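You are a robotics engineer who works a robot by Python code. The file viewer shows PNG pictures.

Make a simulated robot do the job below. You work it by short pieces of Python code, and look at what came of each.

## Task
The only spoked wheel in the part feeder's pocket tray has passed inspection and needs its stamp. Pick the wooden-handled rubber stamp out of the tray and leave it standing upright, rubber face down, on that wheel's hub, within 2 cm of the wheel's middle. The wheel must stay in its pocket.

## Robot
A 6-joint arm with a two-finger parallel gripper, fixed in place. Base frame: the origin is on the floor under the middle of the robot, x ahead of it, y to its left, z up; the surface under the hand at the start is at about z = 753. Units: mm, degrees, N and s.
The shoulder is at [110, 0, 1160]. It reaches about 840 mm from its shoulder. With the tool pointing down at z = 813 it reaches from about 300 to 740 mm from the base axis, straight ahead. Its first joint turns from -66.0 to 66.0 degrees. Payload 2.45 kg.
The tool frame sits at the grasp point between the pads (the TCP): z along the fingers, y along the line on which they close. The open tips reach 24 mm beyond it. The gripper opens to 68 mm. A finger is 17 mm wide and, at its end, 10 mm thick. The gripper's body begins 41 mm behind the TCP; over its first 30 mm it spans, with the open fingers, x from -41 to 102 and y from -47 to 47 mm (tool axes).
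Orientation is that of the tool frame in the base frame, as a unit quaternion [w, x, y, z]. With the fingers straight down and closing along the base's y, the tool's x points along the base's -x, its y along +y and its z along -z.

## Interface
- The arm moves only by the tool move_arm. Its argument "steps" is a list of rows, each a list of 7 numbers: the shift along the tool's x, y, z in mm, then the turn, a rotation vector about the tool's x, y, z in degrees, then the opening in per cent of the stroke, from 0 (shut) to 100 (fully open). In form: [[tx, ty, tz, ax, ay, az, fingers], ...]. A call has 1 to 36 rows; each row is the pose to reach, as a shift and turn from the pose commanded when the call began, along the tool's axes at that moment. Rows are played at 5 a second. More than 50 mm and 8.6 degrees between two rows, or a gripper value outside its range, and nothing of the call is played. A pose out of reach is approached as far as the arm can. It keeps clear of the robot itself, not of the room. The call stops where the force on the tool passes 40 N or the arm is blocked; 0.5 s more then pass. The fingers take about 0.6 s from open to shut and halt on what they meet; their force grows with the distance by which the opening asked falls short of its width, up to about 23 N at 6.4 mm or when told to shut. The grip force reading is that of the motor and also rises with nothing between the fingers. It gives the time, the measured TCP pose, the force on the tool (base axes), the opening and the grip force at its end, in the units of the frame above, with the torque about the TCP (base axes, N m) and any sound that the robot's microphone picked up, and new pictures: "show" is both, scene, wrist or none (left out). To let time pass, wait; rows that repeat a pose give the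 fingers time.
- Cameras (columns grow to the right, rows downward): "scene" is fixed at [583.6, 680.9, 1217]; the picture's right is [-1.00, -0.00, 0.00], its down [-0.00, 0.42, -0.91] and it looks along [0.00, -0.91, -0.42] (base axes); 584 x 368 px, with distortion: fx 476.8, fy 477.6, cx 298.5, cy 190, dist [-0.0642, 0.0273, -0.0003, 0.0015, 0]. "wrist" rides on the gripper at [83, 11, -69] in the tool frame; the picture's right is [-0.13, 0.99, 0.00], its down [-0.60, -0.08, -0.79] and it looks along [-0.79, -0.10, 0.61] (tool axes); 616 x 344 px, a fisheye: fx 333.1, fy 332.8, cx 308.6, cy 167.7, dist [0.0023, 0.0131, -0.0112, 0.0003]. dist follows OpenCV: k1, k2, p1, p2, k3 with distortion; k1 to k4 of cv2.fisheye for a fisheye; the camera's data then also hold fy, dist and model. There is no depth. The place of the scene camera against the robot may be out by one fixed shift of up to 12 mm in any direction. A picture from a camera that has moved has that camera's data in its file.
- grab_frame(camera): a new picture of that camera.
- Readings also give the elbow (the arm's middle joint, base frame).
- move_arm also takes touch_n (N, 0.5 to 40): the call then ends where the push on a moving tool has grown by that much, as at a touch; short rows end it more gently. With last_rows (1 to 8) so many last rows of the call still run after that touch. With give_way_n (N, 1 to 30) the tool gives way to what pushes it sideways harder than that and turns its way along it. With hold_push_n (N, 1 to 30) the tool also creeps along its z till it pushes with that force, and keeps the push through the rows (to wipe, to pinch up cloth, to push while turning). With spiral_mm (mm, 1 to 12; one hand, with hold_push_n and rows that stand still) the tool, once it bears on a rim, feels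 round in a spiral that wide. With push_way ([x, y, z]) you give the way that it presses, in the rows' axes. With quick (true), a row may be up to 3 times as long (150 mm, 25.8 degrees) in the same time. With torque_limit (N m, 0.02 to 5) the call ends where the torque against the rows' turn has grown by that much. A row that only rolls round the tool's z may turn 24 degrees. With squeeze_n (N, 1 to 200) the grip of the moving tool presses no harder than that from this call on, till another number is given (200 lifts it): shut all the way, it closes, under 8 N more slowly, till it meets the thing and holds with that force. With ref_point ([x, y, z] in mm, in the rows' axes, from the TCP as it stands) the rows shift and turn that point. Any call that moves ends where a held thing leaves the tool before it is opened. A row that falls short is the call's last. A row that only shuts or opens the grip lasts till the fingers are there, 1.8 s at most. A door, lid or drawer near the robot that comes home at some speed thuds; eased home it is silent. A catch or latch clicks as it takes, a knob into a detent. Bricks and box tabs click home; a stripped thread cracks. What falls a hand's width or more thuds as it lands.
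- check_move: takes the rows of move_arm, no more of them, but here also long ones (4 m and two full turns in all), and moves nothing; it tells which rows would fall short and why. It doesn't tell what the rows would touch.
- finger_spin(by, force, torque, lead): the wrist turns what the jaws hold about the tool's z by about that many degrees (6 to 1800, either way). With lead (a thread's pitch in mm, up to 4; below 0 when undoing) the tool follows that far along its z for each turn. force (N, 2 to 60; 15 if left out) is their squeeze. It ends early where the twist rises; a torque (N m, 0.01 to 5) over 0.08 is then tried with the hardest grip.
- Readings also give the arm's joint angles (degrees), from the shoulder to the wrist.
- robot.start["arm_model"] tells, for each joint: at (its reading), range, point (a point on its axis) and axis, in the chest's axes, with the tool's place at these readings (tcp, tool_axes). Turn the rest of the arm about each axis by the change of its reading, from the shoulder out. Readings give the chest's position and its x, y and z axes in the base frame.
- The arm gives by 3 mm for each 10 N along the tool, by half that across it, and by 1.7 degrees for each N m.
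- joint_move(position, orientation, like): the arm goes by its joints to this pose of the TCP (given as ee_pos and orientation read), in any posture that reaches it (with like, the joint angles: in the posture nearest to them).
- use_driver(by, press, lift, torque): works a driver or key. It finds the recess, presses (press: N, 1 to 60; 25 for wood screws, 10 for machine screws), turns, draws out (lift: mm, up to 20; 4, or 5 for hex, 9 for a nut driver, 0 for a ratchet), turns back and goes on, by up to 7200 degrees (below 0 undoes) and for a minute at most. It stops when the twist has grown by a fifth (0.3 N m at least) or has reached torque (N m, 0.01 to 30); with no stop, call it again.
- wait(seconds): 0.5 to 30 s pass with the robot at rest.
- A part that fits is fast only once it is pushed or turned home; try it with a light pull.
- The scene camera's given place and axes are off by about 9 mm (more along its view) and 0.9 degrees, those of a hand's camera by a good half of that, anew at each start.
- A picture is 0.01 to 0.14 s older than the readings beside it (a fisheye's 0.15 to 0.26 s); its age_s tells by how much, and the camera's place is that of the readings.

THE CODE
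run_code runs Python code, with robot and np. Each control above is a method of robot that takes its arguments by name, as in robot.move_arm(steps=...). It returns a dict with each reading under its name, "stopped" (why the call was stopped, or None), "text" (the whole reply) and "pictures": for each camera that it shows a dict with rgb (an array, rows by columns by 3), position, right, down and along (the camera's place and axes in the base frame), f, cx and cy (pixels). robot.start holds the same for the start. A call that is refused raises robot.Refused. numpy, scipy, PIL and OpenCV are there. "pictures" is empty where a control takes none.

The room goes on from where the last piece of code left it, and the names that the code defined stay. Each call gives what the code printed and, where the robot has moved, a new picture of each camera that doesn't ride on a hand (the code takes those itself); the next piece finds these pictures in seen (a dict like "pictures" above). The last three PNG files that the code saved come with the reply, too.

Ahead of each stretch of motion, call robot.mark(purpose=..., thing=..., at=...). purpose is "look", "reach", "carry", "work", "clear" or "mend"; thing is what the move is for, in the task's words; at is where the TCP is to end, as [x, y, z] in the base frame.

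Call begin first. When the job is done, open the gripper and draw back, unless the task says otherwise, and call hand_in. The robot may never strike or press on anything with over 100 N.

Request:
begin()

```text
The code runs in /workdir/runs/start0.
time_s: 0.0
ee_pos: [425.3, 90.4, 1079.4]
orientation: [0.0, 0.0, 1.0, 0.0]
force: [0.0, -0.3, 0.0]
moment: [-0.01, -0.02, 0.01]
opening: 68.1
gripper_force: 0.0
joint angles: [-16.1, 5.8, 0.0, 127.8, 0.0, 46.4, 16.1]
elbow: [166.1, 17.5, 1472.1]
chest position: [109.3, -0.2, 1160.5]
chest axes: [[1.0, -0.0002, 0.0], [0.0002, 1.0, 0.0], [0.0, 0.0, 1.0]]
at 0 s; pictures: scene
```

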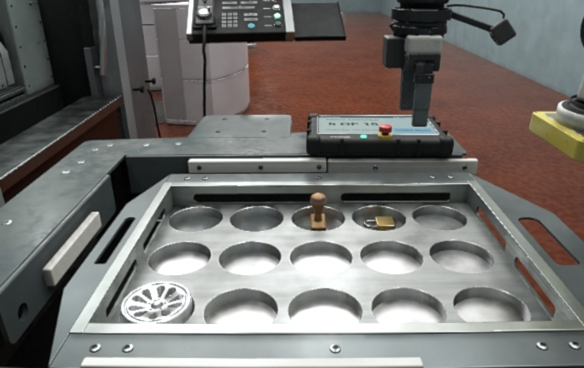

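```python
import cv2
from PIL import Image
print({k:v for k,v in robot.start.items() if k not in('pictures','text')})
s=robot.grab_frame(camera='scene'); w=robot.grab_frame(camera='wrist')
S0=s['pictures']['scene'];W0=w['pictures']['wrist']
for p in (S0,W0): print({k:v for k,v in p.items() if k!='rgb'})
def save(p,name,box=None,k=2):
    im=Image.fromarray(p['rgb'] if isinstance(p,dict) else p)
    if box: im=im.crop(box)
    im.resize((im.width*k,im.height*k),Image.BICUBIC).save(name)
save(S0,'s0.png',k=3);save(W0,'w0.png',k=2)
```

```text
{'stopped': None, 'time_s': 0.0, 'ee_pos': [425.3, 90.4, 1079.4], 'orientation': [0.0, 0.0, 1.0, 0.0], 'force': [0.0, -0.3, 0.0], 'moment': [-0.01, -0.02, 0.01], 'opening': 68.1, 'gripper_force': 0.0, 'joint angles': [-16.1, 5.8, 0.0, 127.8, 0.0, 46.4, 16.1], 'elbow': [166.1, 17.5, 1472.1], 'chest position': [109.3, -0.2, 1160.5], 'chest axes': [[1.0, -0.0002, 0.0], [0.0002, 1.0, 0.0], [0.0, 0.0, 1.0]], 'arm_model': {'at': [-16.1, 5.83, 0.0, 127.76, 0.0, 46.4, 16.11], 'range': [[-64.0, 64.0], [-18.0, 155.0], [0.0, 0.0], [2.0, 147.0], [-164.0, 164.0], [-115.0, 115.0], [-172.0, 172.0]], 'point': [[0.0, 0.0, -118.0], [0.0, 0.0, 0.0], [9.3, 2.7, 94.5], [58.3, 16.8, 312.3], [153.7, 44.4, 257.3], [316.1, 91.3, 96.4], [316.1, 91.3, 30.4]], 'axis': [[0.0, 0.0, -1.0], [-0.2774, 0.9608, 0.0], [0.0, 0.0, 0.0], [-0.2774, 0.9608, 0.0], [0.6959, 0.2009, -0.6895], [-0.2773, 0.9608, 0.0], [0.0001, 0.0001, -1.0]], 'slides': [False, False, False, False, False, False, False], 'tcp': [316.1, 91.3, -80.6], 'tool_axes': [[-1.0, 0.0001, -0.0001], [0.0001, 1.0, 0.0001], [0.0001, 0.0001, -1.0]]}}
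{'position': array([ 583.6,  680.9, 1217. ]), 'right': array([-1.e+00, -8.e-04,  0.e+00]), 'down': array([-3.000e-04,  4.169e-01, -9.090e-01]), 'along': array([ 7.000e-04, -9.090e-01, -4.169e-01]), 'f': 476.8, 'cx': 298.5, 'cy': 190.0, 'fy': 477.6, 'dist': array([-0.0642,  0.0273, -0.0003,  0.0015,  0.    ]), 'model': 'radial', 'age_s': 0.061}
{'position': array([ 343.2,  102. , 1147.1]), 'right': array([0.1287, 0.9917, 0.    ]), 'down': array([ 0.6049, -0.0784,  0.7925]), 'along': array([ 0.7859, -0.102 , -0.6099]), 'f': 333.1, 'cx': 308.6, 'cy': 167.7, 'fy': 332.8, 'dist': array([ 0.0023,  0.0131, -0.0112,  0.0003]), 'model': 'fisheye', 'age_s': 0.222}
at 0 s; pictures: s0.png, w0.png
```

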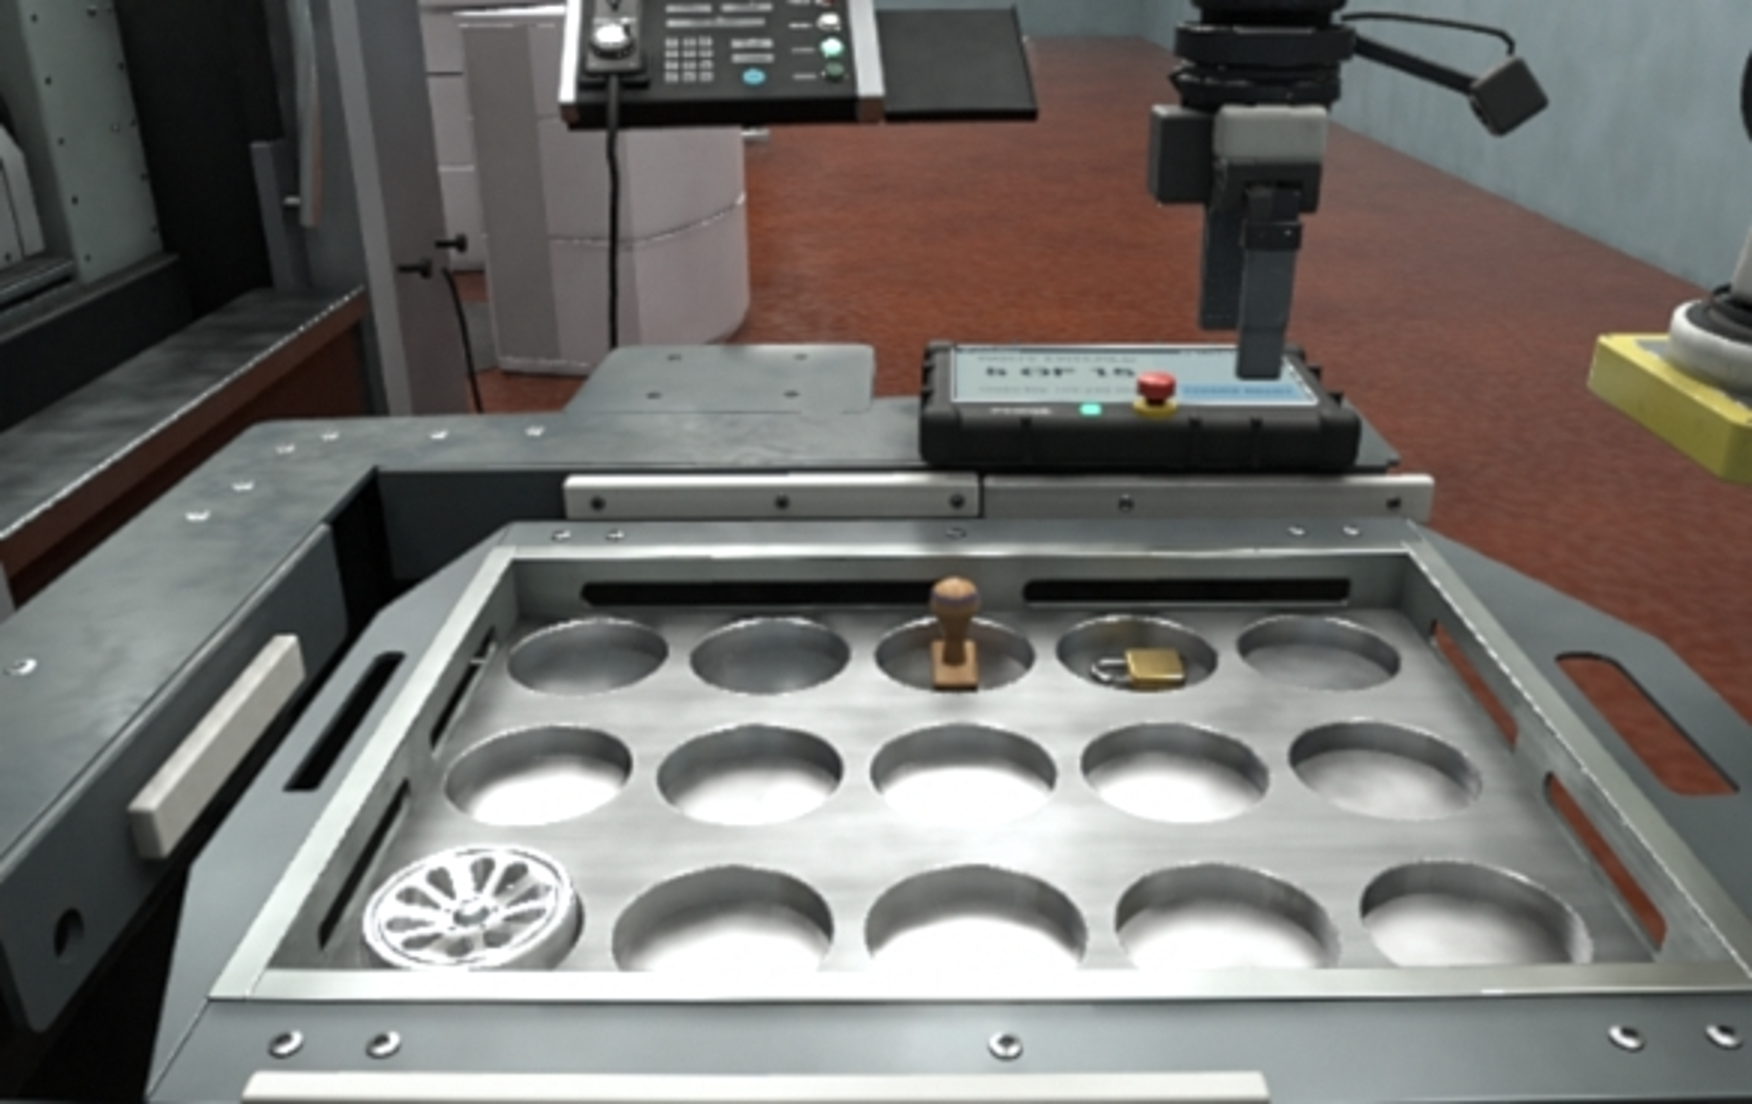

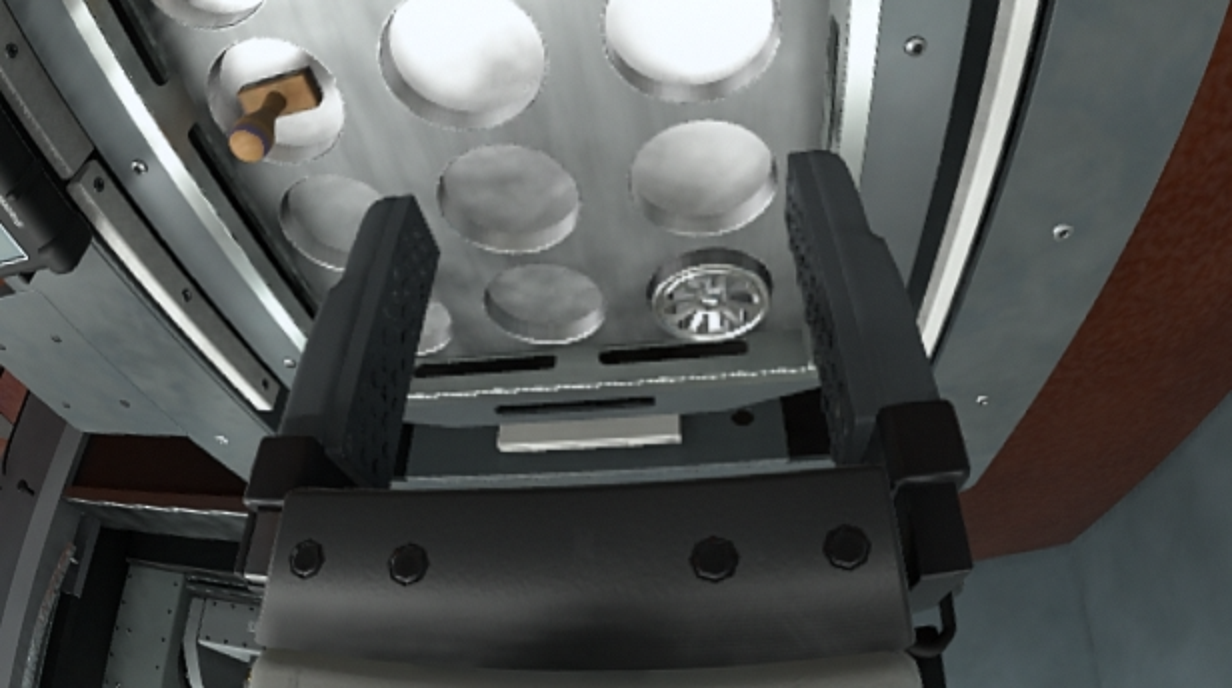

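```python
def ray(p,u,v):
    K=np.array([[p['f'],0,p['cx']],[0,p['fy'],p['cy']],[0,0,1.]])
    pt=np.array([[[u,v]]],float)
    if p['model']=='fisheye': x,y=cv2.fisheye.undistortPoints(pt,K,np.array(p['dist']))[0,0]
    else: x,y=cv2.undistortPoints(pt,K,np.array(p['dist']))[0,0]
    d=x*p['right']+y*p['down']+p['along']; return np.array(p['position'],float),d/np.linalg.norm(d)
def proj(p,X):
    X=np.atleast_2d(X).astype(float)-p['position']
    C=np.stack([X@p['right'],X@p['down'],X@p['along']],1)
    K=np.array([[p['f'],0,p['cx']],[0,p['fy'],p['cy']],[0,0,1.]])
    if p['model']=='fisheye': r=cv2.fisheye.projectPoints(C[None],np.zeros(3),np.zeros(3),K,np.array(p['dist']))[0]
    else: r=cv2.projectPoints(C,np.zeros(3),np.zeros(3),K,np.array(p['dist']))[0]
    return r.reshape(-1,2)
def onz(p,u,v,z):
    o,d=ray(p,u,v); return o+d*(z-o[2])/d[2]
def tri(*obs):
    A=np.zeros((3,3));b=np.zeros(3);rs=[]
    for p,u,v in obs:
        o,d=ray(p,u,v);M=np.eye(3)-np.outer(d,d);A+=M;b+=M@o;rs.append((o,M))
    X=np.linalg.solve(A,b); return X.round(1),[round(float(np.linalg.norm(M@(X-o))),1) for o,M in rs]
save(S0,'a.png',(280,180,360,245),12);save(W0,'b.png',(90,10,190,90),10)
a=Image.fromarray(S0['rgb']).crop((110,270,210,335)).resize((1000,650),Image.BICUBIC)
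b=Image.fromarray(W0['rgb']).crop((305,115,405,180)).resize((1000,650),Image.BICUBIC)
c=Image.new('RGB',(1000,1300));c.paste(a,(0,0));c.paste(b,(0,650));c.save('c.png')
```

```text
at 0 s; pictures: a.png, b.png, c.png
```

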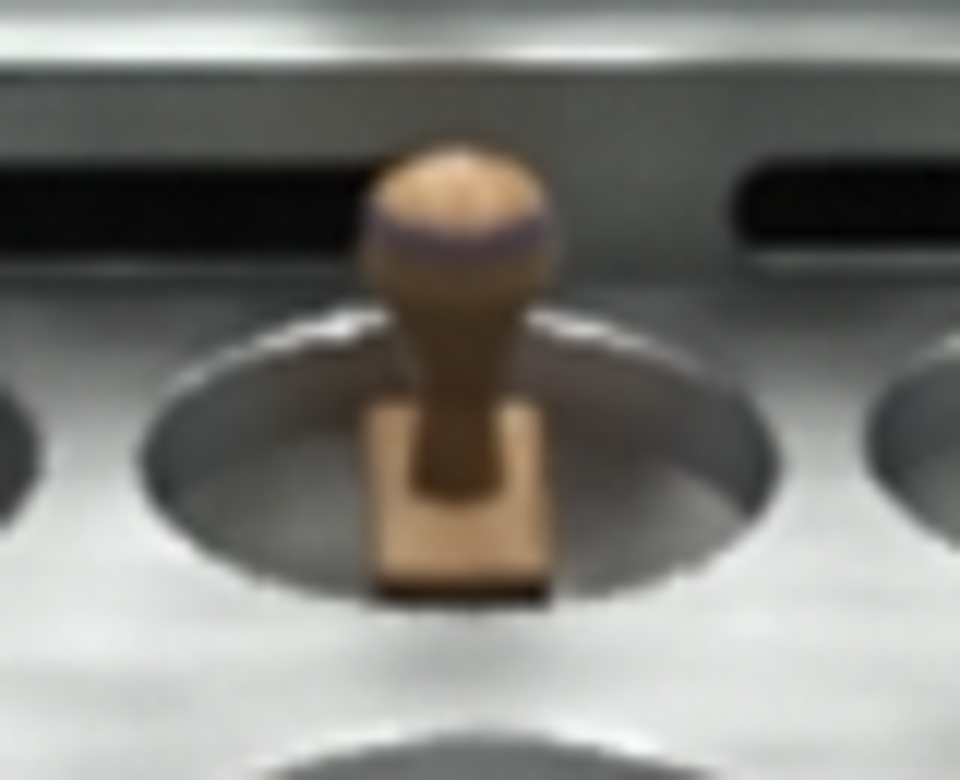

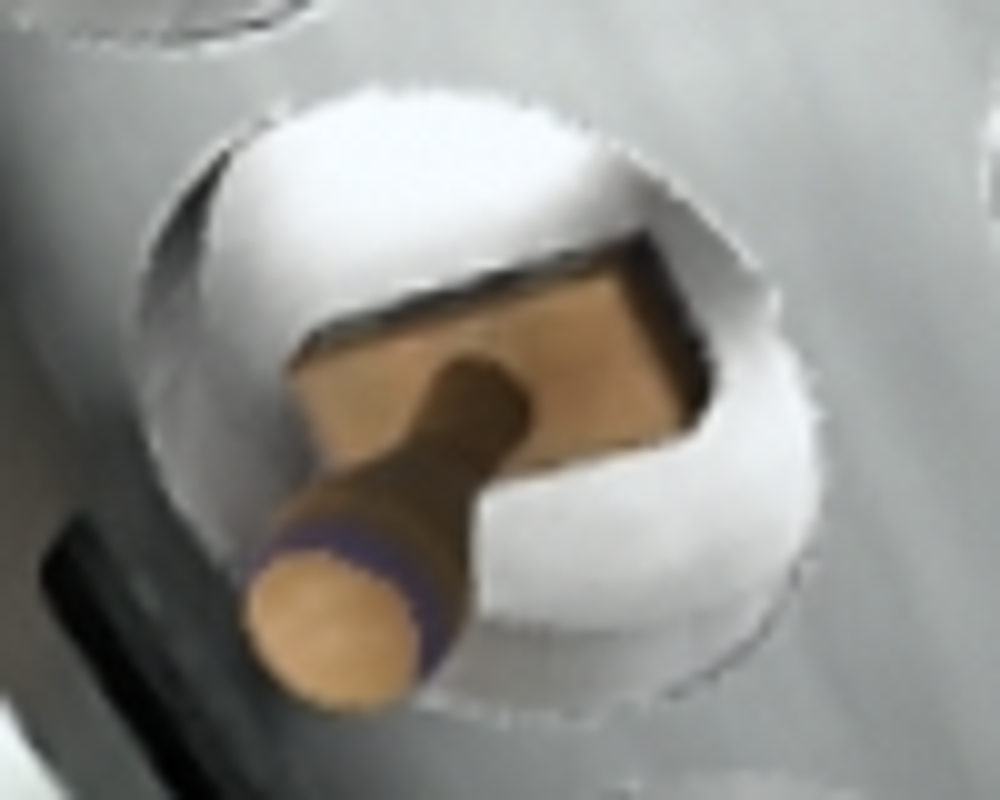

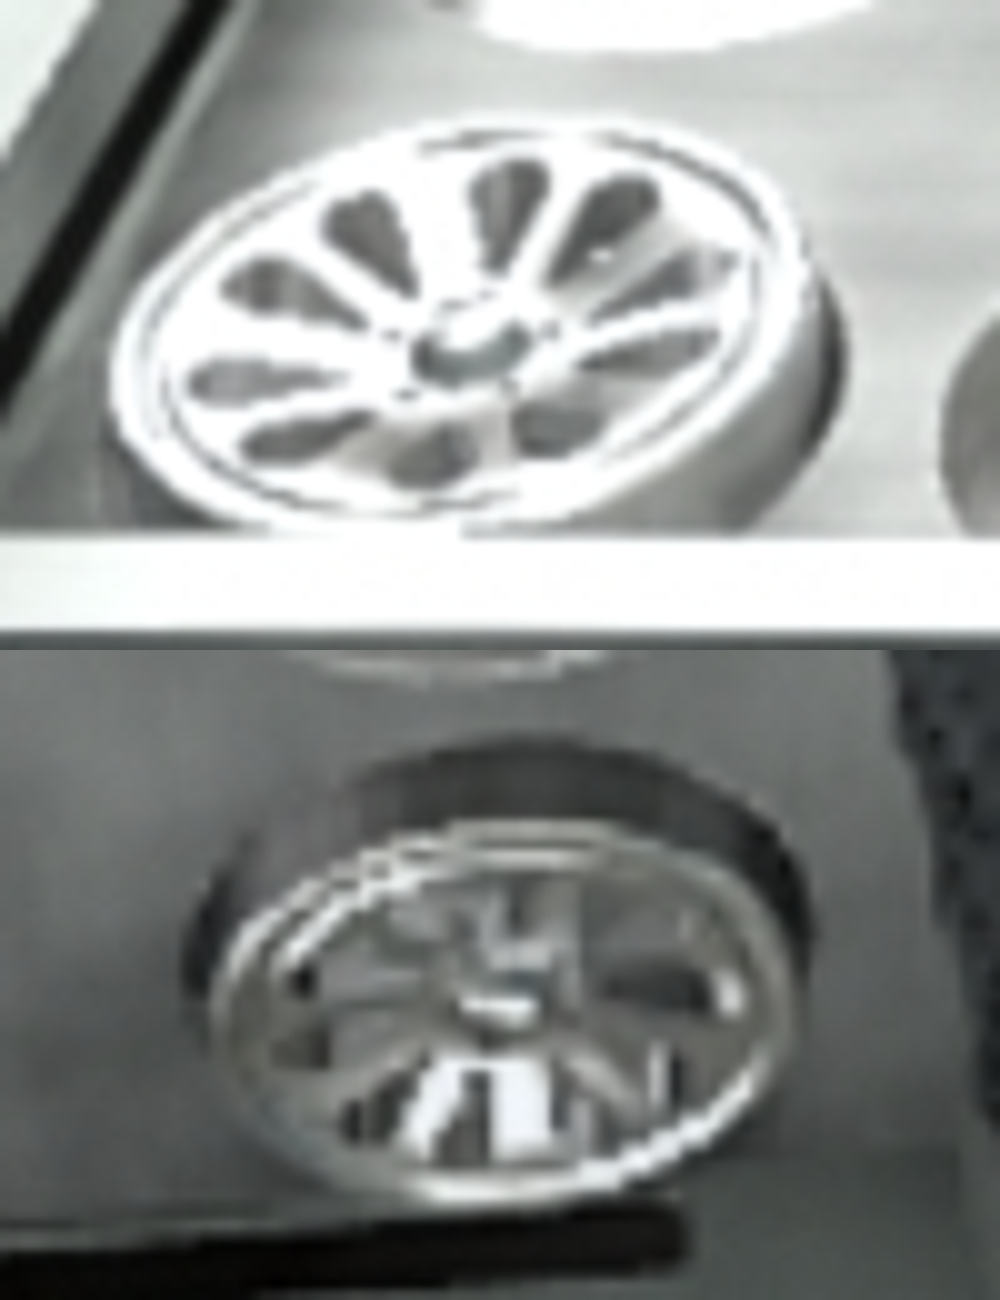

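```python
def A(x,y):return (S0,280+x/12-.5,180+y/12-.5)
def B(x,y):return (W0,90+x/10-.5,10+y/10-.5)
def C(x,y):return (S0,110+x/10-.5,270+y/10-.5)
def D(x,y):return (W0,305+x/10-.5,115+(y-650)/10-.5)
print('knob',tri(A(460,238),B(355,595)))
print('top',tri(A(460,160),B(325,640)))
print('corner x- y+',tri(A(552,582),B(612,272)))
print('corner x+ y+',tri(A(375,582),B(688,425)))
print('corner x- y-',tri(A(540,402),B(290,372)))
print('pocket',tri(A(460,455),B(478,405)))
print('hub',tri(C(472,335),D(500,1008)))
print('wheel rim centre',tri(C(460,330),D(505,1012)))
def SS(x,y):return (S0,x/3-.5,y/3-.5)
def WW(x,y):return (W0,x/2-.5,y/2-.5)
for s_,w_ in [((750,774),(510,198)),((538,774),(545,303)),((722,932),(703,177)),((962,773),(462,52)),((975,932),(692,25)),((1005,1045),(915,46)),((383,1043),(982,401))]:
    print(tri(SS(*s_),WW(*w_)))
print(proj(S0,[[425.3,90.4+39,1079.4-24],[425.3,90.4-39,1079.4-24]])*3+1.5)
print(proj(W0,[[425.3-8.5,90.4+34,1079.4-24],[425.3-8.5,90.4-34,1079.4-24],[425.3+8.5,90.4+34,1079.4-24],[425.3+8.5,90.4-34,1079.4-24]])*2+1)
```

```text
knob (array([ 543.3, -179.3,  799.2]), [3.3, 3.3])
top (array([ 542.6, -177.9,  813. ]), [4.7, 4.7])
corner x- y+ (array([ 528. , -148.2,  751.2]), [3.5, 3.5])
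corner x+ y+ (array([ 556.9, -148.7,  750.3]), [4.2, 4.2])
corner x- y- (array([ 527.5, -204.7,  755.4]), [3.4, 3.4])
pocket (array([ 541.3, -175.3,  759.2]), [5.1, 5.1])
hub (array([789. , 123.4, 776. ]), [4.2, 4.2])
wheel rim centre (array([790.2, 124.1, 776.8]), [4.8, 4.8])
(array([666.6, -25.6, 758.8]), [5.2, 5.2])
(array([791.7, -24.3, 759.4]), [4.4, 4.4])
(array([665.1, 122.2, 761.4]), [6.8, 6.8])
(array([540. , -29.2, 756.3]), [7.7, 7.7])
(array([539.5, 121. , 761.4]), [7.5, 7.5])
(array([534.7, 249.6, 809.3]), [7.4, 7.4])
(array([755.9, 329.7, 901.3]), [12.6, 12.6])
[[1294.50137633  363.43513133]
 [1250.65840261  313.96220194]]
[[798.80202026 166.08910905]
 [425.33263035 203.92852075]
 [793.41712106 234.98251597]
 [452.64223656 265.95485646]]
at 0 s; pictures: none, as the robot has not moved
```

```python
from scipy.spatial.transform import Rotation as Rot, Slerp
def Rq(q): return Rot.from_quat([q[1],q[2],q[3],q[0]])
Rdown=Rq([0,0,1,0])
def ori(tilt,yaw=0): return Rot.from_euler('z',yaw,degrees=True)*Rot.from_euler('y',-tilt,degrees=True)*Rdown
cmdP=np.array(robot.start['ee_pos']);cmdR=Rdown
def row(P,R,g,P0=None,R0=None):
    P0=cmdP if P0 is None else P0;R0=cmdR if R0 is None else R0
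    return [float(v) for v in (*R0.inv().apply(np.array(P,float)-P0),*(R0.inv()*R).as_rotvec(degrees=True),g)]
print(ori(25).as_matrix().round(2))
for t in (15,20,25,30):
  for yaw in (0,10):
    r=robot.check_move(steps=[row([543,-179,799],ori(t),100),row([543,-179,890],ori(t),100),row([795,124,880],ori(t,yaw),100),row([795,124,825],ori(t,yaw),100)])
    print(t,yaw,r['text'])
```

```text
[[-0.91  0.    0.42]
 [ 0.    1.    0.  ]
 [-0.42  0.   -0.91]]
15 0 would fall short: row 4 (row 4: the arm is stretched; short by 47.0 mm and 0.0 degrees; no clear posture reaches the last pose from here; it does with the tool turned by [0.0, -30.0, 0.0] degrees about the base axes)
15 10 would fall short: row 4 (row 4: the arm is stretched; short by 38.0 mm and 0.0 degrees; no clear posture reaches the last pose from here; it does with the tool turned by [5.0, -30.0, 0.0] degrees about the base axes)
20 0 every row is in reach
20 10 every row is in reach
25 0 every row is in reach
25 10 every row is in reach
30 0 would fall short: row 3 (row 3: the arm can't take that pose from this posture; short by 195.0 mm and 0.0 degrees; another posture of the arm reaches the last pose)
30 10 every row is in reach
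at 0 s; pictures: scene
```

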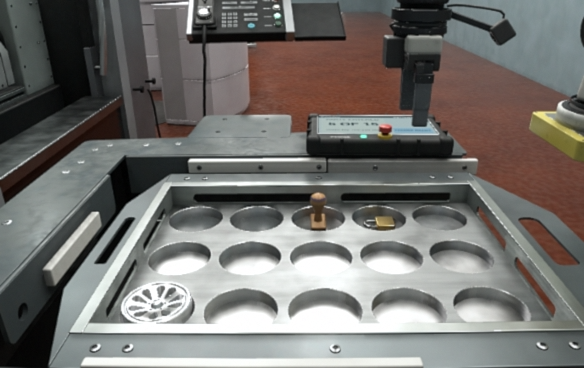

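```python
from scipy.optimize import least_squares
am=robot.start['arm_model'];ch=np.array(robot.start['chest position'])
def fk(q):
    R=Rot.identity();t=np.zeros(3)
    for i in range(7):
        ax=np.array(am['axis'][i])
        if np.linalg.norm(ax)<.5: continue
        p=np.array(am['point'][i]);Ri=Rot.from_rotvec(ax/np.linalg.norm(ax)*np.radians(q[i]-am['at'][i]))
        t=t+R.apply(p-Ri.apply(p));R=R*Ri
    return ch+t+R.apply(am['tcp']),R*Rdown
def ik(P,R,q0):
    def f(q):
        p,r=fk(q);return np.r_[p-P,(r.inv()*R).as_rotvec(degrees=True)*5,(q-q0)*1e-3]
    s=least_squares(f,q0);return s.x,np.linalg.norm(s.fun[:6])
for t,y0,y1 in ((22,0,0),(25,0,0),(23,-10,10),(25,-15,10)):
    q=np.array(am['at']);print(t,y0,y1)
    for P,y in (([500,-179,890],y0),([543,-179,799],y0),([543,-179,880],y0),([670,-30,900],(y0+y1)/2),([795,124,880],y1),([795,124,825],y1)):
        q,e=ik(np.array(P),ori(t,y),q);print(P,q.round(0),round(e,1))
```

```text
22 0 0
[500, -179, 890] [ 29.  43.  -0. 119. -81. -11.  54.] 0.0
[543, -179, 799] [ 26.  61.  -0. 104. -63. -11.  38.] 0.0
[543, -179, 880] [  26.   48.    0.  110. -101.  -10.   77.] 0.0
[670, -30, 900] [   3.   53.    0.   91. -175.  -14.  172.] 0.0
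[795, 124, 880] [ -11.   80.    0.   38. -187.  -40.  196.] 0.0
[795, 124, 825] [ -11.   91.    0.   28. -187.  -40.  196.] 0.0
25 0 0
[500, -179, 890] [ 30.  43.  -0. 120. -65. -13.  38.] 0.0
[543, -179, 799] [ 26.  62.  -0. 105. -51. -14.  26.] 0.0
[543, -179, 880] [ 26.  48.  -0. 112. -79. -11.  54.] 0.0
[670, -30, 900] [   4.   53.   -0.   93. -171.   -9.  168.] 0.0
[795, 124, 880] [ -11.   78.   -0.   43. -189.  -34.  198.] 0.0
[795, 124, 825] [ -11.   88.   -0.   34. -189.  -34.  198.] 0.0
23 -10 10
[500, -179, 890] [ 27.  43.   0. 120. -52.  -9.  36.] 0.0
[543, -179, 799] [ 25.  61.  -0. 105. -34. -10.  20.] 0.0
[543, -179, 880] [ 25.  47.  -0. 112. -75.  -6.  62.] 0.0
[670, -30, 900] [   3.   53.   -0.   91. -174.  -12.  171.] 0.0
[795, 124, 880] [ -10.   79.   -0.   41. -180.  -37.  180.] 0.0
[795, 124, 825] [ -10.   89.   -0.   31. -180.  -37.  180.] 0.0
25 -15 10
[500, -179, 890] [ 27.  43.  -0. 122. -29. -10.  18.] 0.0
[543, -179, 799] [ 24.  61.   0. 106. -17. -13.   9.] 0.0
[543, -179, 880] [ 24.  47.   0. 113. -36.  -6.  28.] 0.0
[670, -30, 900] [ 3. 53.  0. 93.  2.  9. -2.] 0.0
[795, 124, 880] [-10.  78.   0.  44.  -0.  33.   0.] 0.0
[795, 124, 825] [-10.  87.   0.  35.  -0.  32.   0.] 0.0
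at 0 s; pictures: none, as the robot has not moved
```

```python
print('frame edge',onz(*SS(955,557),807))
def smooth(s): return s*s*(3-2*s)
def line(P,R,g,n,g0=None):
    sl=Slerp([0,1],Rot.concatenate([cmdR,R]));out=[]
    for i in range(1,n+1):
        s=smooth(i/n);out.append((cmdP+(np.array(P,float)-cmdP)*s,sl(s),g if g0 is None else g0+(g-g0)*s))
    return out
def play(path,**kw):
    global cmdP,cmdR
    r=robot.move_arm(steps=[row(*p) for p in path],**kw)
    if r['stopped'] is None: cmdP=np.array(path[-1][0],float);cmdR=path[-1][1]
    else: cmdP=np.array(r['ee_pos']);cmdR=Rq(r['orientation'])
    print(r['text']);return r
RG=ori(23,10)
path=line([490,-188,862],RG,100,16)
q=np.array(am['at'])
for P,R,g in path:
    q,e=ik(P,R,q);print(q.round(0),round(e,1))
c=robot.check_move(steps=[row(*p) for p in path]+[row([541,-179,799],RG,100),row([541,-179,880],RG,100),row([792,124,880],RG,100),row([792,124,828],RG,100)])
print(c['text'])
if 'every row' in c['text']:
    robot.mark(purpose='reach',thing='wooden-handled rubber stamp',at=[541,-179,799])
    r1=play(path)
    S1=robot.grab_frame(camera='scene')['pictures']['scene'];W1=robot.grab_frame(camera='wrist')['pictures']['wrist']
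    save(S1,'s1.png',k=3);save(W1,'w1.png',k=3)
```

```text
frame edge [ 543.53357616 -237.49983744  807.        ]
[-15.   6.  -0. 128.  -0.  46.  15.] 0.0
[-14.   7.  -0. 129.  -0.  43.  14.] 0.0
[-12.   8.   0. 130.  -0.  40.  11.] 0.0
[ -8.   9.  -0. 131.  -0.  36.   7.] 0.0
[ -4.  11.  -0. 133.   0.  31.   2.] 0.0
[  0.  14.  -0. 133.   2.  25.  -5.] 0.0
[  5.  18.  -0. 133.   6.  20. -14.] 0.0
[ 10.  22.  -0. 133.  14.  14. -27.] 0.0
[ 14.  27.  -0. 131.  29.  11. -49.] 0.0
[ 19.  32.  -0. 129.  54.   9. -78.] 0.0
[  23.   36.   -0.  127.   77.    9. -106.] 0.0
[  26.   40.   -0.  124.   90.   11. -123.] 0.0
[  29.   43.   -0.  121.   96.   13. -132.] 0.0
[  31.   46.   -0.  119.   98.   14. -137.] 0.0
[  32.   48.   -0.  117.   99.   15. -139.] 0.0
[  33.   48.   -0.  117.   99.   16. -140.] 0.0
every row is in reach
time_s: 3.9
ee_pos: [491.5, -187.1, 862.1]
orientation: [0.199, -0.085, 0.976, 0.017]
force: [0.5, 0.3, -0.1]
moment: [-0.02, 0.01, 0.01]
opening: 68.1
gripper_force: 0.1
joint angles: [32.4, 48.2, 0.0, 116.9, 99.6, 15.4, -139.9]
elbow: [325.0, -136.2, 1350.4]
joints allow a turn about the tool's z of: [310.0, -30.0]
chest position: [109.3, -0.2, 1160.5]
chest axes: [[1.0, 0.0, 0.0], [0.0, 1.0, 0.0], [0.0, 0.0, 1.0]]
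at 4 s; pictures: scene, s1.png, w1.png
```

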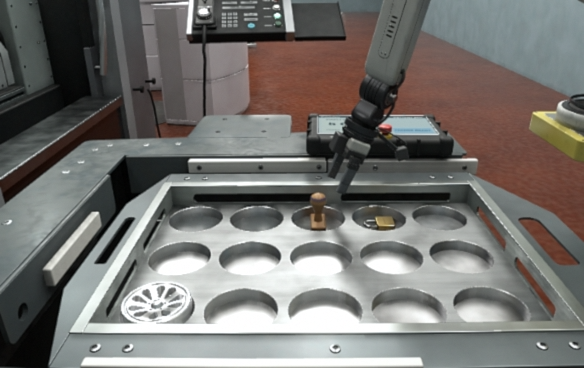

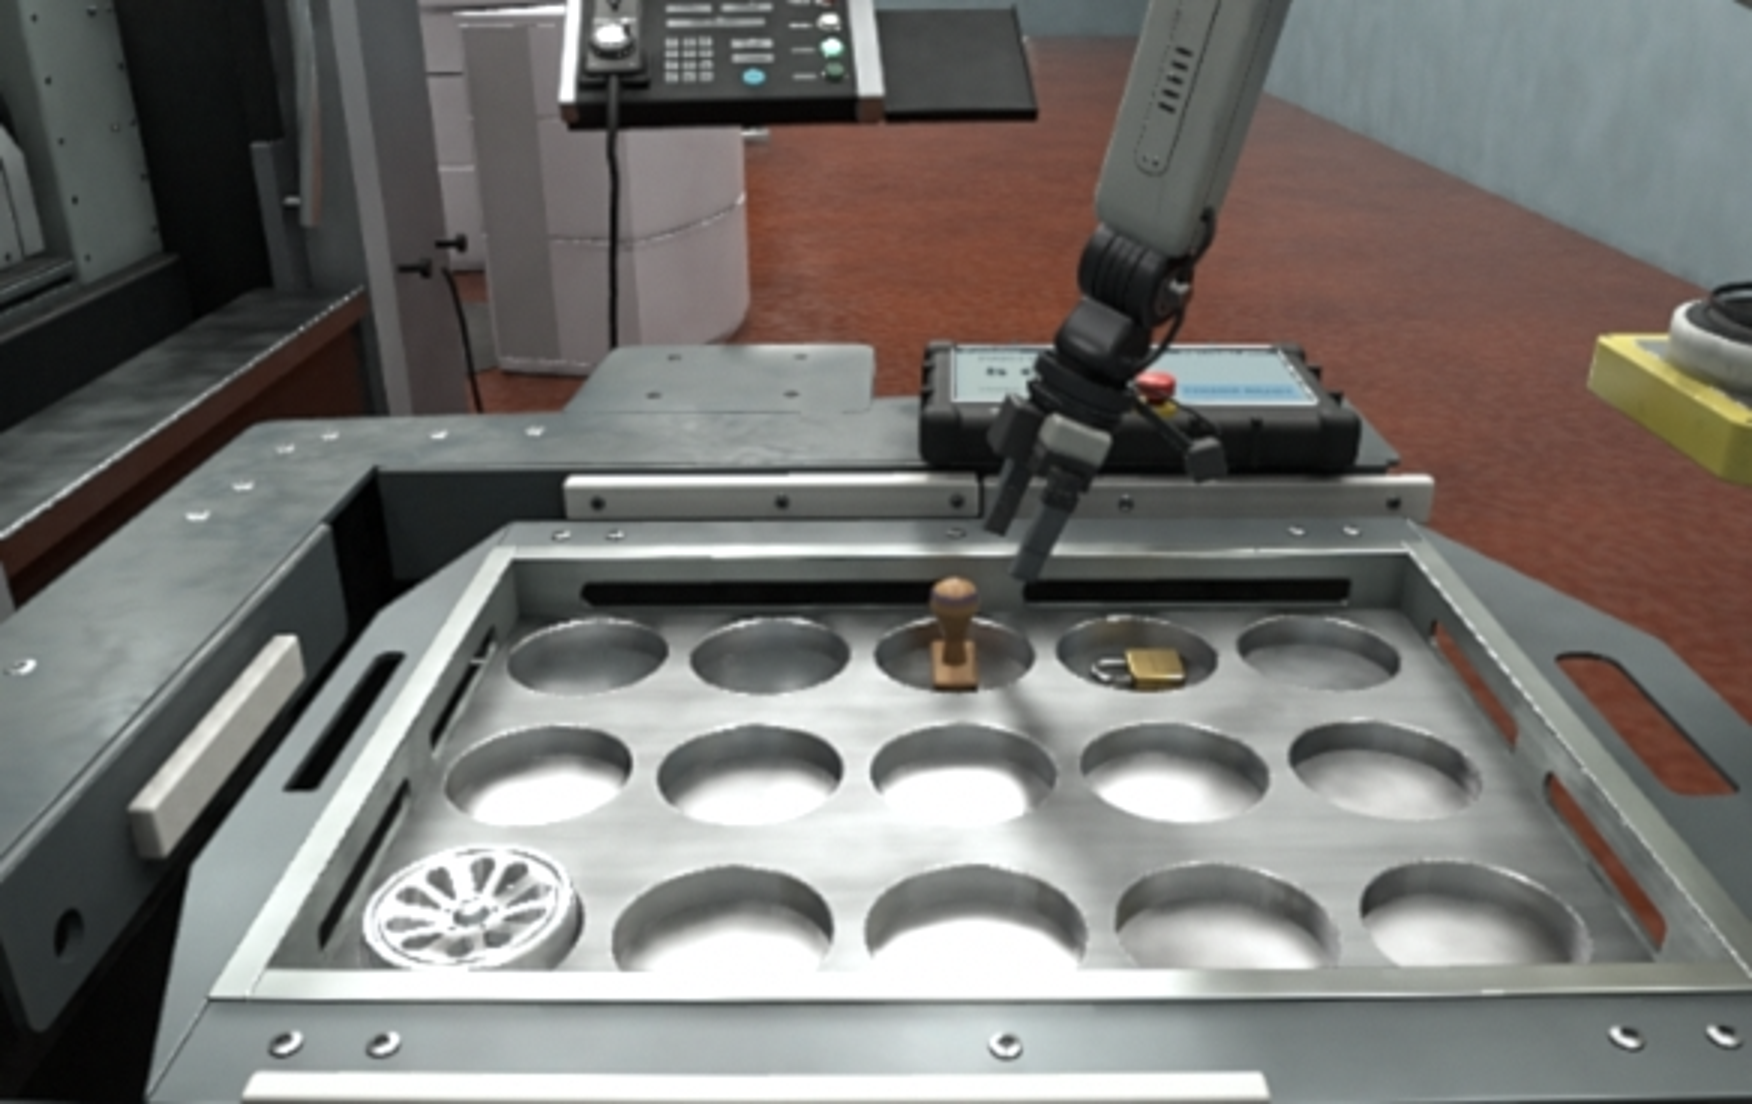

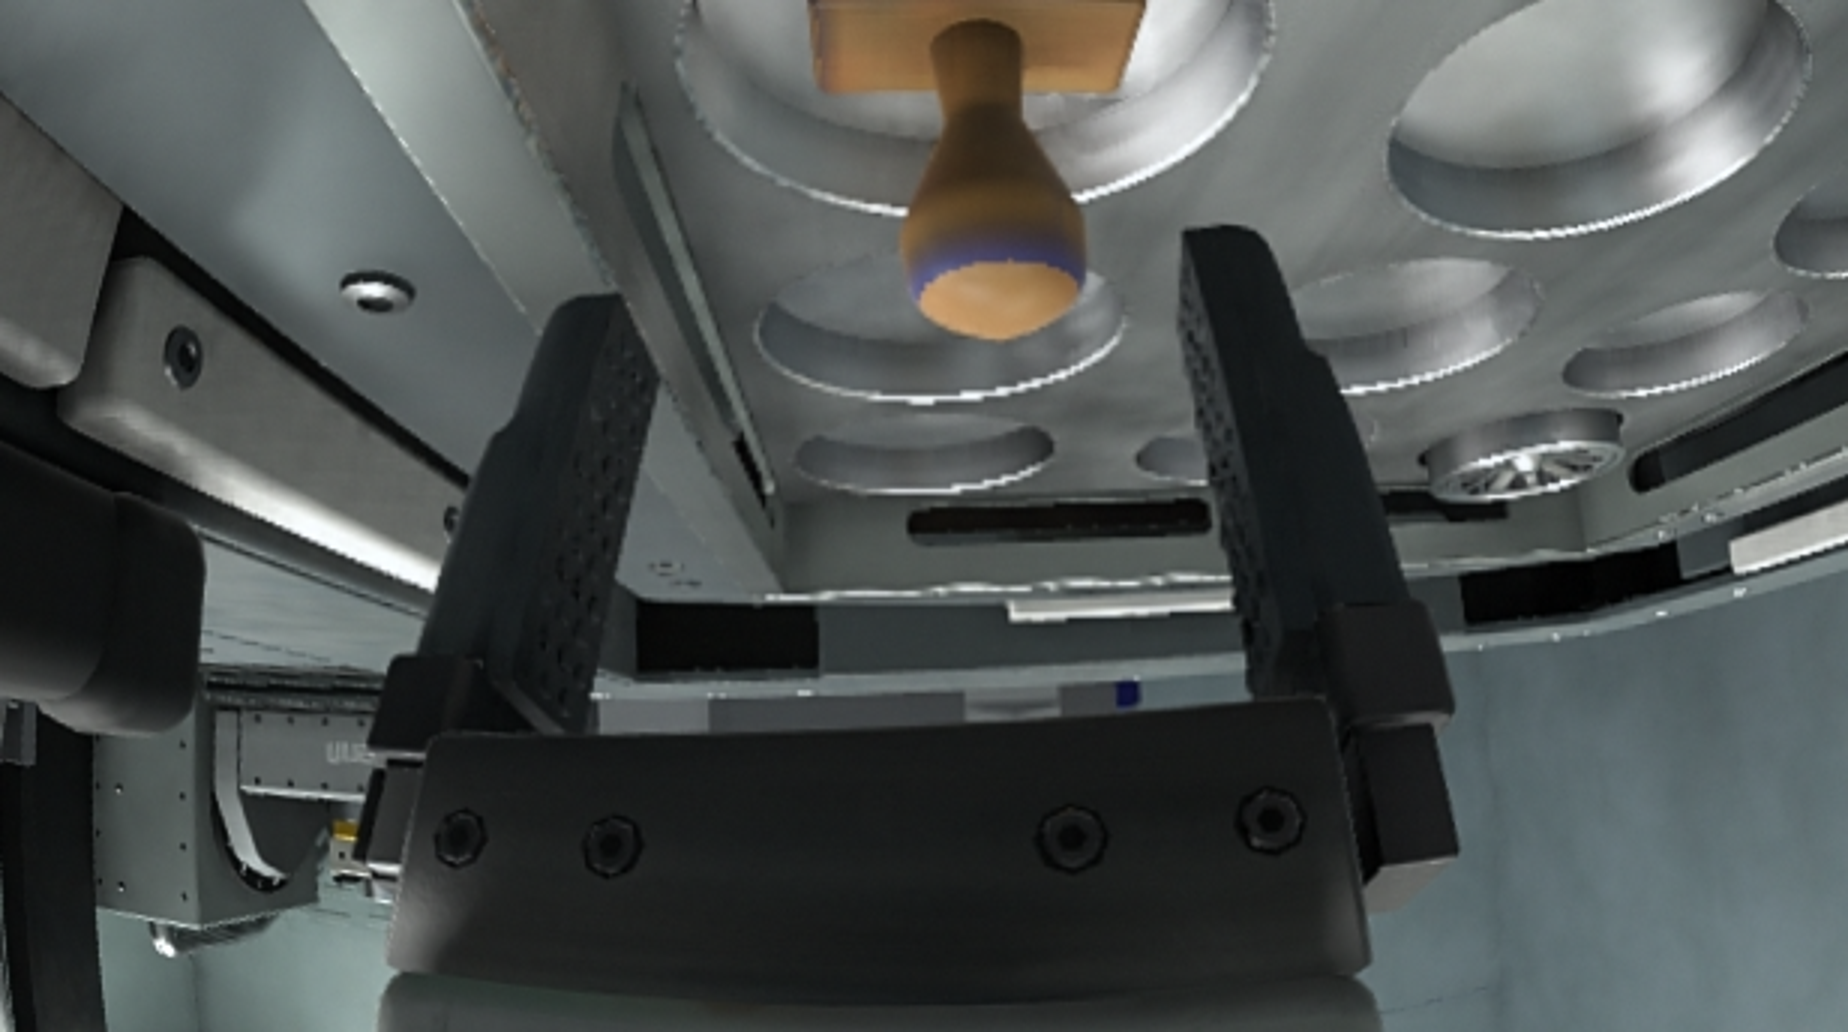

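```python
def W3(x,y,p=None):return (W1 if p is None else p,x/3-.5,y/3-.5)
rim=[]
def add(f,d):
    for ij,pts in d.items():
        for pt in pts: rim.append((f(*pt),ij))
add(SS,{(2,0):[(508,662),(668,650),(595,617),(580,694)],(1,0):[(690,660),(850,654),(772,617),(768,694)],(0,0):[(875,654),(1035,655),(955,691)],(-1,0):[(1056,652),(1218,658),(1135,615),(1140,691)],(-2,0):[(1238,648),(1401,660),(1315,615),(1325,690)],
(2,1):[(444,785),(632,764),(548,724),(528,825)],(1,1):[(657,778),(843,770),(755,724),(745,824)],(0,1):[(870,772),(1056,774),(962,723),(964,823)],(-1,1):[(1081,768),(1269,776),(1170,722),(1180,821)],(-2,1):[(1288,760),(1481,782),(1372,719),(1395,819)],
(1,2):[(612,940),(833,925),(730,865)],(0,2):[(865,932),(1087,935),(975,864)],(-1,2):[(1115,922),(1340,940),(1220,862)],(-2,2):[(1360,910),(1592,942),(1458,859)]})
add(B,{(0,0):[(135,320),(820,460),(400,88),(550,722)]})
add(WW,{(0,1):[(378,45),(547,62),(470,129)],(1,1):[(438,190),(580,205),(500,144),(520,252)],(2,1):[(484,298),(606,312),(540,263),(555,343)],(0,2):[(603,25),(780,30),(695,102)],(1,2):[(629,178),(778,178),(703,120),(705,234)],(1,0):[(279,208),(325,174),(335,268)]})
add(W3,{(0,0):[(677,50),(740,158),(890,212),(1085,198),(1200,140),(1274,30)],(1,0):[(756,332),(930,401),(1127,320),(820,385),(1060,377)],(2,0):[(795,462),(920,492),(1053,445)],(0,1):[(1387,160),(1440,222),(1530,237),(1680,205),(1810,65)],(1,1):[(1543,295),(1370,390),(1470,362),(1440,259)],(2,1):[(1563,375),(1630,396),(1808,312),(1730,372)]})
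add(C,{'w':[(110,385),(812,275),(540,112),(300,180),(700,440),(200,500)]});add(D,{'w':[(208,1020),(800,1000),(530,818),(490,1202)]});add(W3,{'w':[(1432,487),(1623,455),(1530,441),(1510,501)]})
def T(r,v): return np.array(r['ee_pos'])+Rq(r['orientation']).apply(v)
r0=robot.start
known=[(SS(1259,377),T(r0,[0,44,24])),(SS(1201,329),T(r0,[-8.5,-34,24])),(SS(1024,578),T(r1,[0,44,24])),(SS(994,532),T(r1,[0,-34,24])),
(W3(1183,231),T(r1,[8,34,24])),(W3(620,294),T(r1,[8,-34,24])),(W3(1178,325),T(r1,[-8,34,24])),(W3(660,378),T(r1,[-8,-34,24]))]
free=[[A(460,238),B(355,595),W3(994,243)],[SS(955,533),WW(139,167),W3(378,293)]]
def cor(p,x):
    d=x[0:6] if p['model']!='fisheye' else x[6:12]
    M=np.stack([p['right'],p['down'],p['along']],1);M2=M@Rot.from_rotvec(d[3:],degrees=True).as_matrix()
    q=dict(p);q['position']=p['position']+M@d[:3];q['right'],q['down'],q['along']=M2.T;return q
th=np.linspace(0,2*np.pi,361)
def res(x):
    out=list(x[:3]/6)+list(x[3:6]/.6)+list(x[6:9]/3)+list(x[9:12]/.35)
    x0,y0,z0,px,py,rad,yaw=x[12:19];wx,wy,wz,wr=x[19:23];cc={}
    def cp(p):
        if id(p) not in cc: cc[id(p)]=cor(p,x)
        return cc[id(p)]
    for (p,u,v),ij in rim:
        q=cp(p)
        if ij=='w': c=np.array([wx,wy,wz]);rr=wr
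        else: a,b=ij[0]*px,ij[1]*py;c=np.array([x0+a*np.cos(yaw)-b*np.sin(yaw),y0+a*np.sin(yaw)+b*np.cos(yaw),z0]);rr=rad
        X=onz(q,u,v,c[2]);d=(X-c)/np.linalg.norm(X-c);t=np.array([-d[1],d[0],0])
        a,b=proj(q,[c+d*rr,c+d*rr+t]);tt=(b-a)/np.linalg.norm(b-a);e=np.array([u,v])-a
        out.append((tt[0]*e[1]-tt[1]*e[0])/.7)
    for (p,u,v),X in known: out+=list((proj(cp(p),X)[0]-[u,v])/(1.5 if p['model']=='fisheye' else .8))
    for k,obs in enumerate(free):
        for p,u,v in obs: out+=list((proj(cp(p),x[23+3*k:26+3*k])[0]-[u,v])/.8)
    return np.array(out)
xi=np.r_[np.zeros(12),541,-175,758,125,150,55,0,790,124,776,52,541,-179,799,540,-300,807]
sol=least_squares(res,xi,loss='soft_l1');X=sol.x
np.set_printoptions(suppress=True,linewidth=150)
print(X[:12].round(2),'\ngrid',X[12:19].round(2),'\nwheel',X[19:23].round(1),'\nfree',X[23:].round(1),np.sqrt(np.mean(sol.fun**2)));print(sol.fun[-28:].round(1))
def tc(*obs): return tri(*[(cor(p,X),u,v) for p,u,v in obs])
print('top',tc(A(460,155),B(325,640),W3(1000,322)))
print('c x+y+',tc(A(375,582),B(688,425),W3(1118,92)))
print('hub',tc(C(472,335),D(500,1008),W3(1525,468)))
print('knob dia',np.linalg.norm(cor(W1,X)['position']-X[23:26])*np.linalg.norm(ray(*W3(901,245))[1]-ray(*W3(1087,245))[1]))
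save(W1,'a.png',(465,125,555,180),12)
```

```text
[16.05 -2.48 -6.19  0.2  -0.34  0.28  5.98  1.63  2.8  -0.42 -0.86 -0.13] 
grid [ 536.32 -169.25  773.26  123.31  145.71   54.43    0.  ] 
wheel [782.8 120.7 786.6  50.2] 
free [ 535.8 -168.6  811.8  532.  -275.4  816.2] 21.81876911789345
[ 1.   0.5  0.8 -0.5 -0.3  0.5  0.5  0.1 -0.7  0.2  0.6 -0.5 -0.6  1.3  0.8  0.3 -0.1  0.8  0.  -1.8 -0.1  0.4  0.  -0.2  0.   0.1  0.  -0.1]
top (array([ 535.6, -168.1,  826.8]), [1.6, 1.7, 0.7])
c x+y+ (array([ 550.1, -138.4,  766.3]), [0.9, 0.7, 0.9])
hub (array([783.2, 120.2, 783.5]), [0.9, 0.9, 1.6])
knob dia 31.03189197221133
at 4 s; pictures: a.png
```

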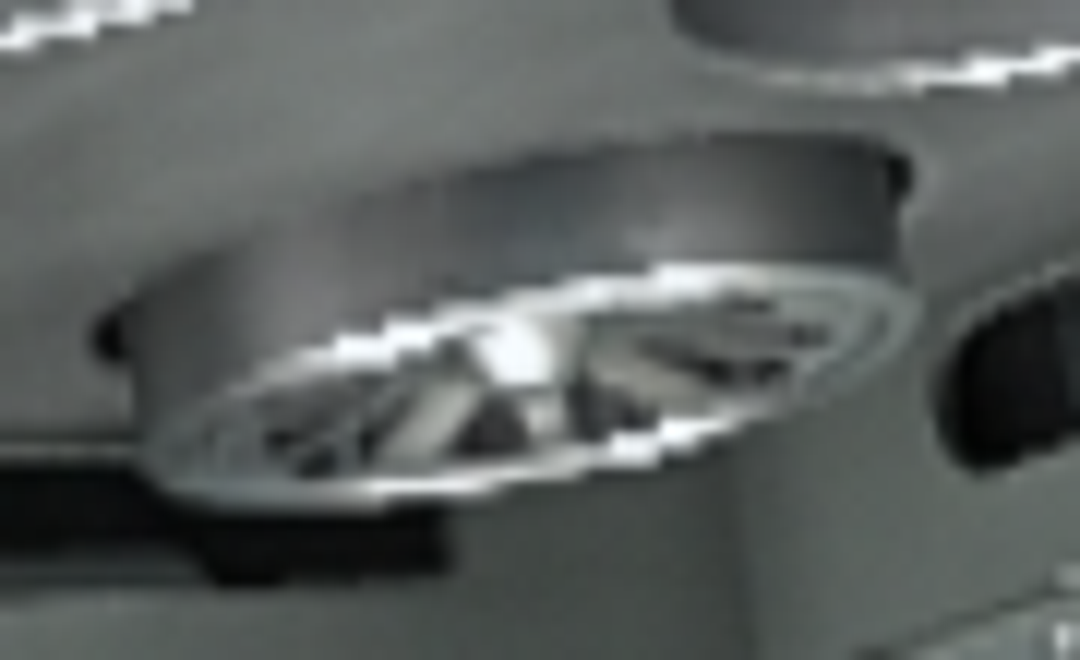

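```python
f=sol.fun[12:12+len(rim)]
for i in np.where(abs(f)>2.5)[0]: print(i,rim[i][0][0]['model'],rim[i][0][1:],rim[i][1],f[i].round(1))
rim=[r for r,e in zip(rim,f) if abs(e)<5]
sol=least_squares(res,X,loss='soft_l1',x_scale='jac');X=sol.x
print(X[:12].round(2),'\ngrid',X[12:19].round(2),'\nwheel',X[19:23].round(1),'\nfree',X[23:].round(1),np.sqrt(np.mean(sol.fun**2)));print(sol.fun[-28:].round(1))
print(np.sqrt(np.diag(np.linalg.inv(sol.jac.T@sol.jac))).round(1))
def overlay(p,name,k=3,extra=()):
    q=cor(p,X);im=cv2.resize(p['rgb'],None,fx=k,fy=k,interpolation=cv2.INTER_CUBIC)
    t=th[::12];circ=np.stack([np.cos(t),np.sin(t),0*t],1)
    pts=[np.array([X[12]+i*X[15],X[13]+j*X[16],X[14]])+circ*X[17] for i in range(-2,3) for j in range(3)]+[X[19:22]+circ*X[22],X[None,19:22]]+list(extra)
    P=np.vstack(pts);P=P[(P-q['position'])@q['along']>20]
    for u,v in proj(q,P): cv2.circle(im,(int((u+.5)*k),int((v+.5)*k)),2,(255,0,0),-1)
    Image.fromarray(im).save(name)
overlay(W1,'a.png',extra=[X[None,23:26]]);overlay(W0,'b.png',extra=[X[None,23:26]])
```

```text
81 fisheye (424.1666666666667, 9.5) (0, 0) 3.6
89 fisheye (350.5, 147.83333333333334) (2, 0) -3.4
99 fisheye (520.5, 124.5) (2, 1) 73.5
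100 fisheye (542.8333333333334, 131.5) (2, 1) 112.1
101 fisheye (602.1666666666666, 103.5) (2, 1) 170.9
102 fisheye (576.1666666666666, 123.5) (2, 1) 165.7
115 fisheye (509.5, 146.5) w 2.7
116 fisheye (502.8333333333333, 166.5) w 2.9
[14.49 -2.37 -8.44  0.2  -0.25  0.32  5.78  1.68  2.13 -0.45 -0.78 -0.07] 
grid [ 536.3  -168.97  773.08  123.69  145.85   54.54    0.  ] 
wheel [783.4 121.8 787.1  50.3] 
free [ 535.9 -168.5  811.7  532.  -275.7  816.1] 0.807743172067799
[ 1.   0.7  0.8 -0.2 -0.3  0.4  0.4  0.1 -1.1  0.3  1.  -0.4 -0.9  1.2  1.1  0.2 -0.2  0.8 -0.  -1.7 -0.1  0.4 -0.1 -0.2 -0.3  0.2  0.1 -0.1]
[2.5 2.  2.4 0.1 0.2 0.1 0.6 0.5 0.9 0.1 0.1 0.1 0.9 0.6 0.6 0.4 0.4 0.2 0.  1.1 1.4 1.1 0.4 1.4 0.6 0.9 1.7 1.1 1. ]
at 4 s; pictures: a.png, b.png
```

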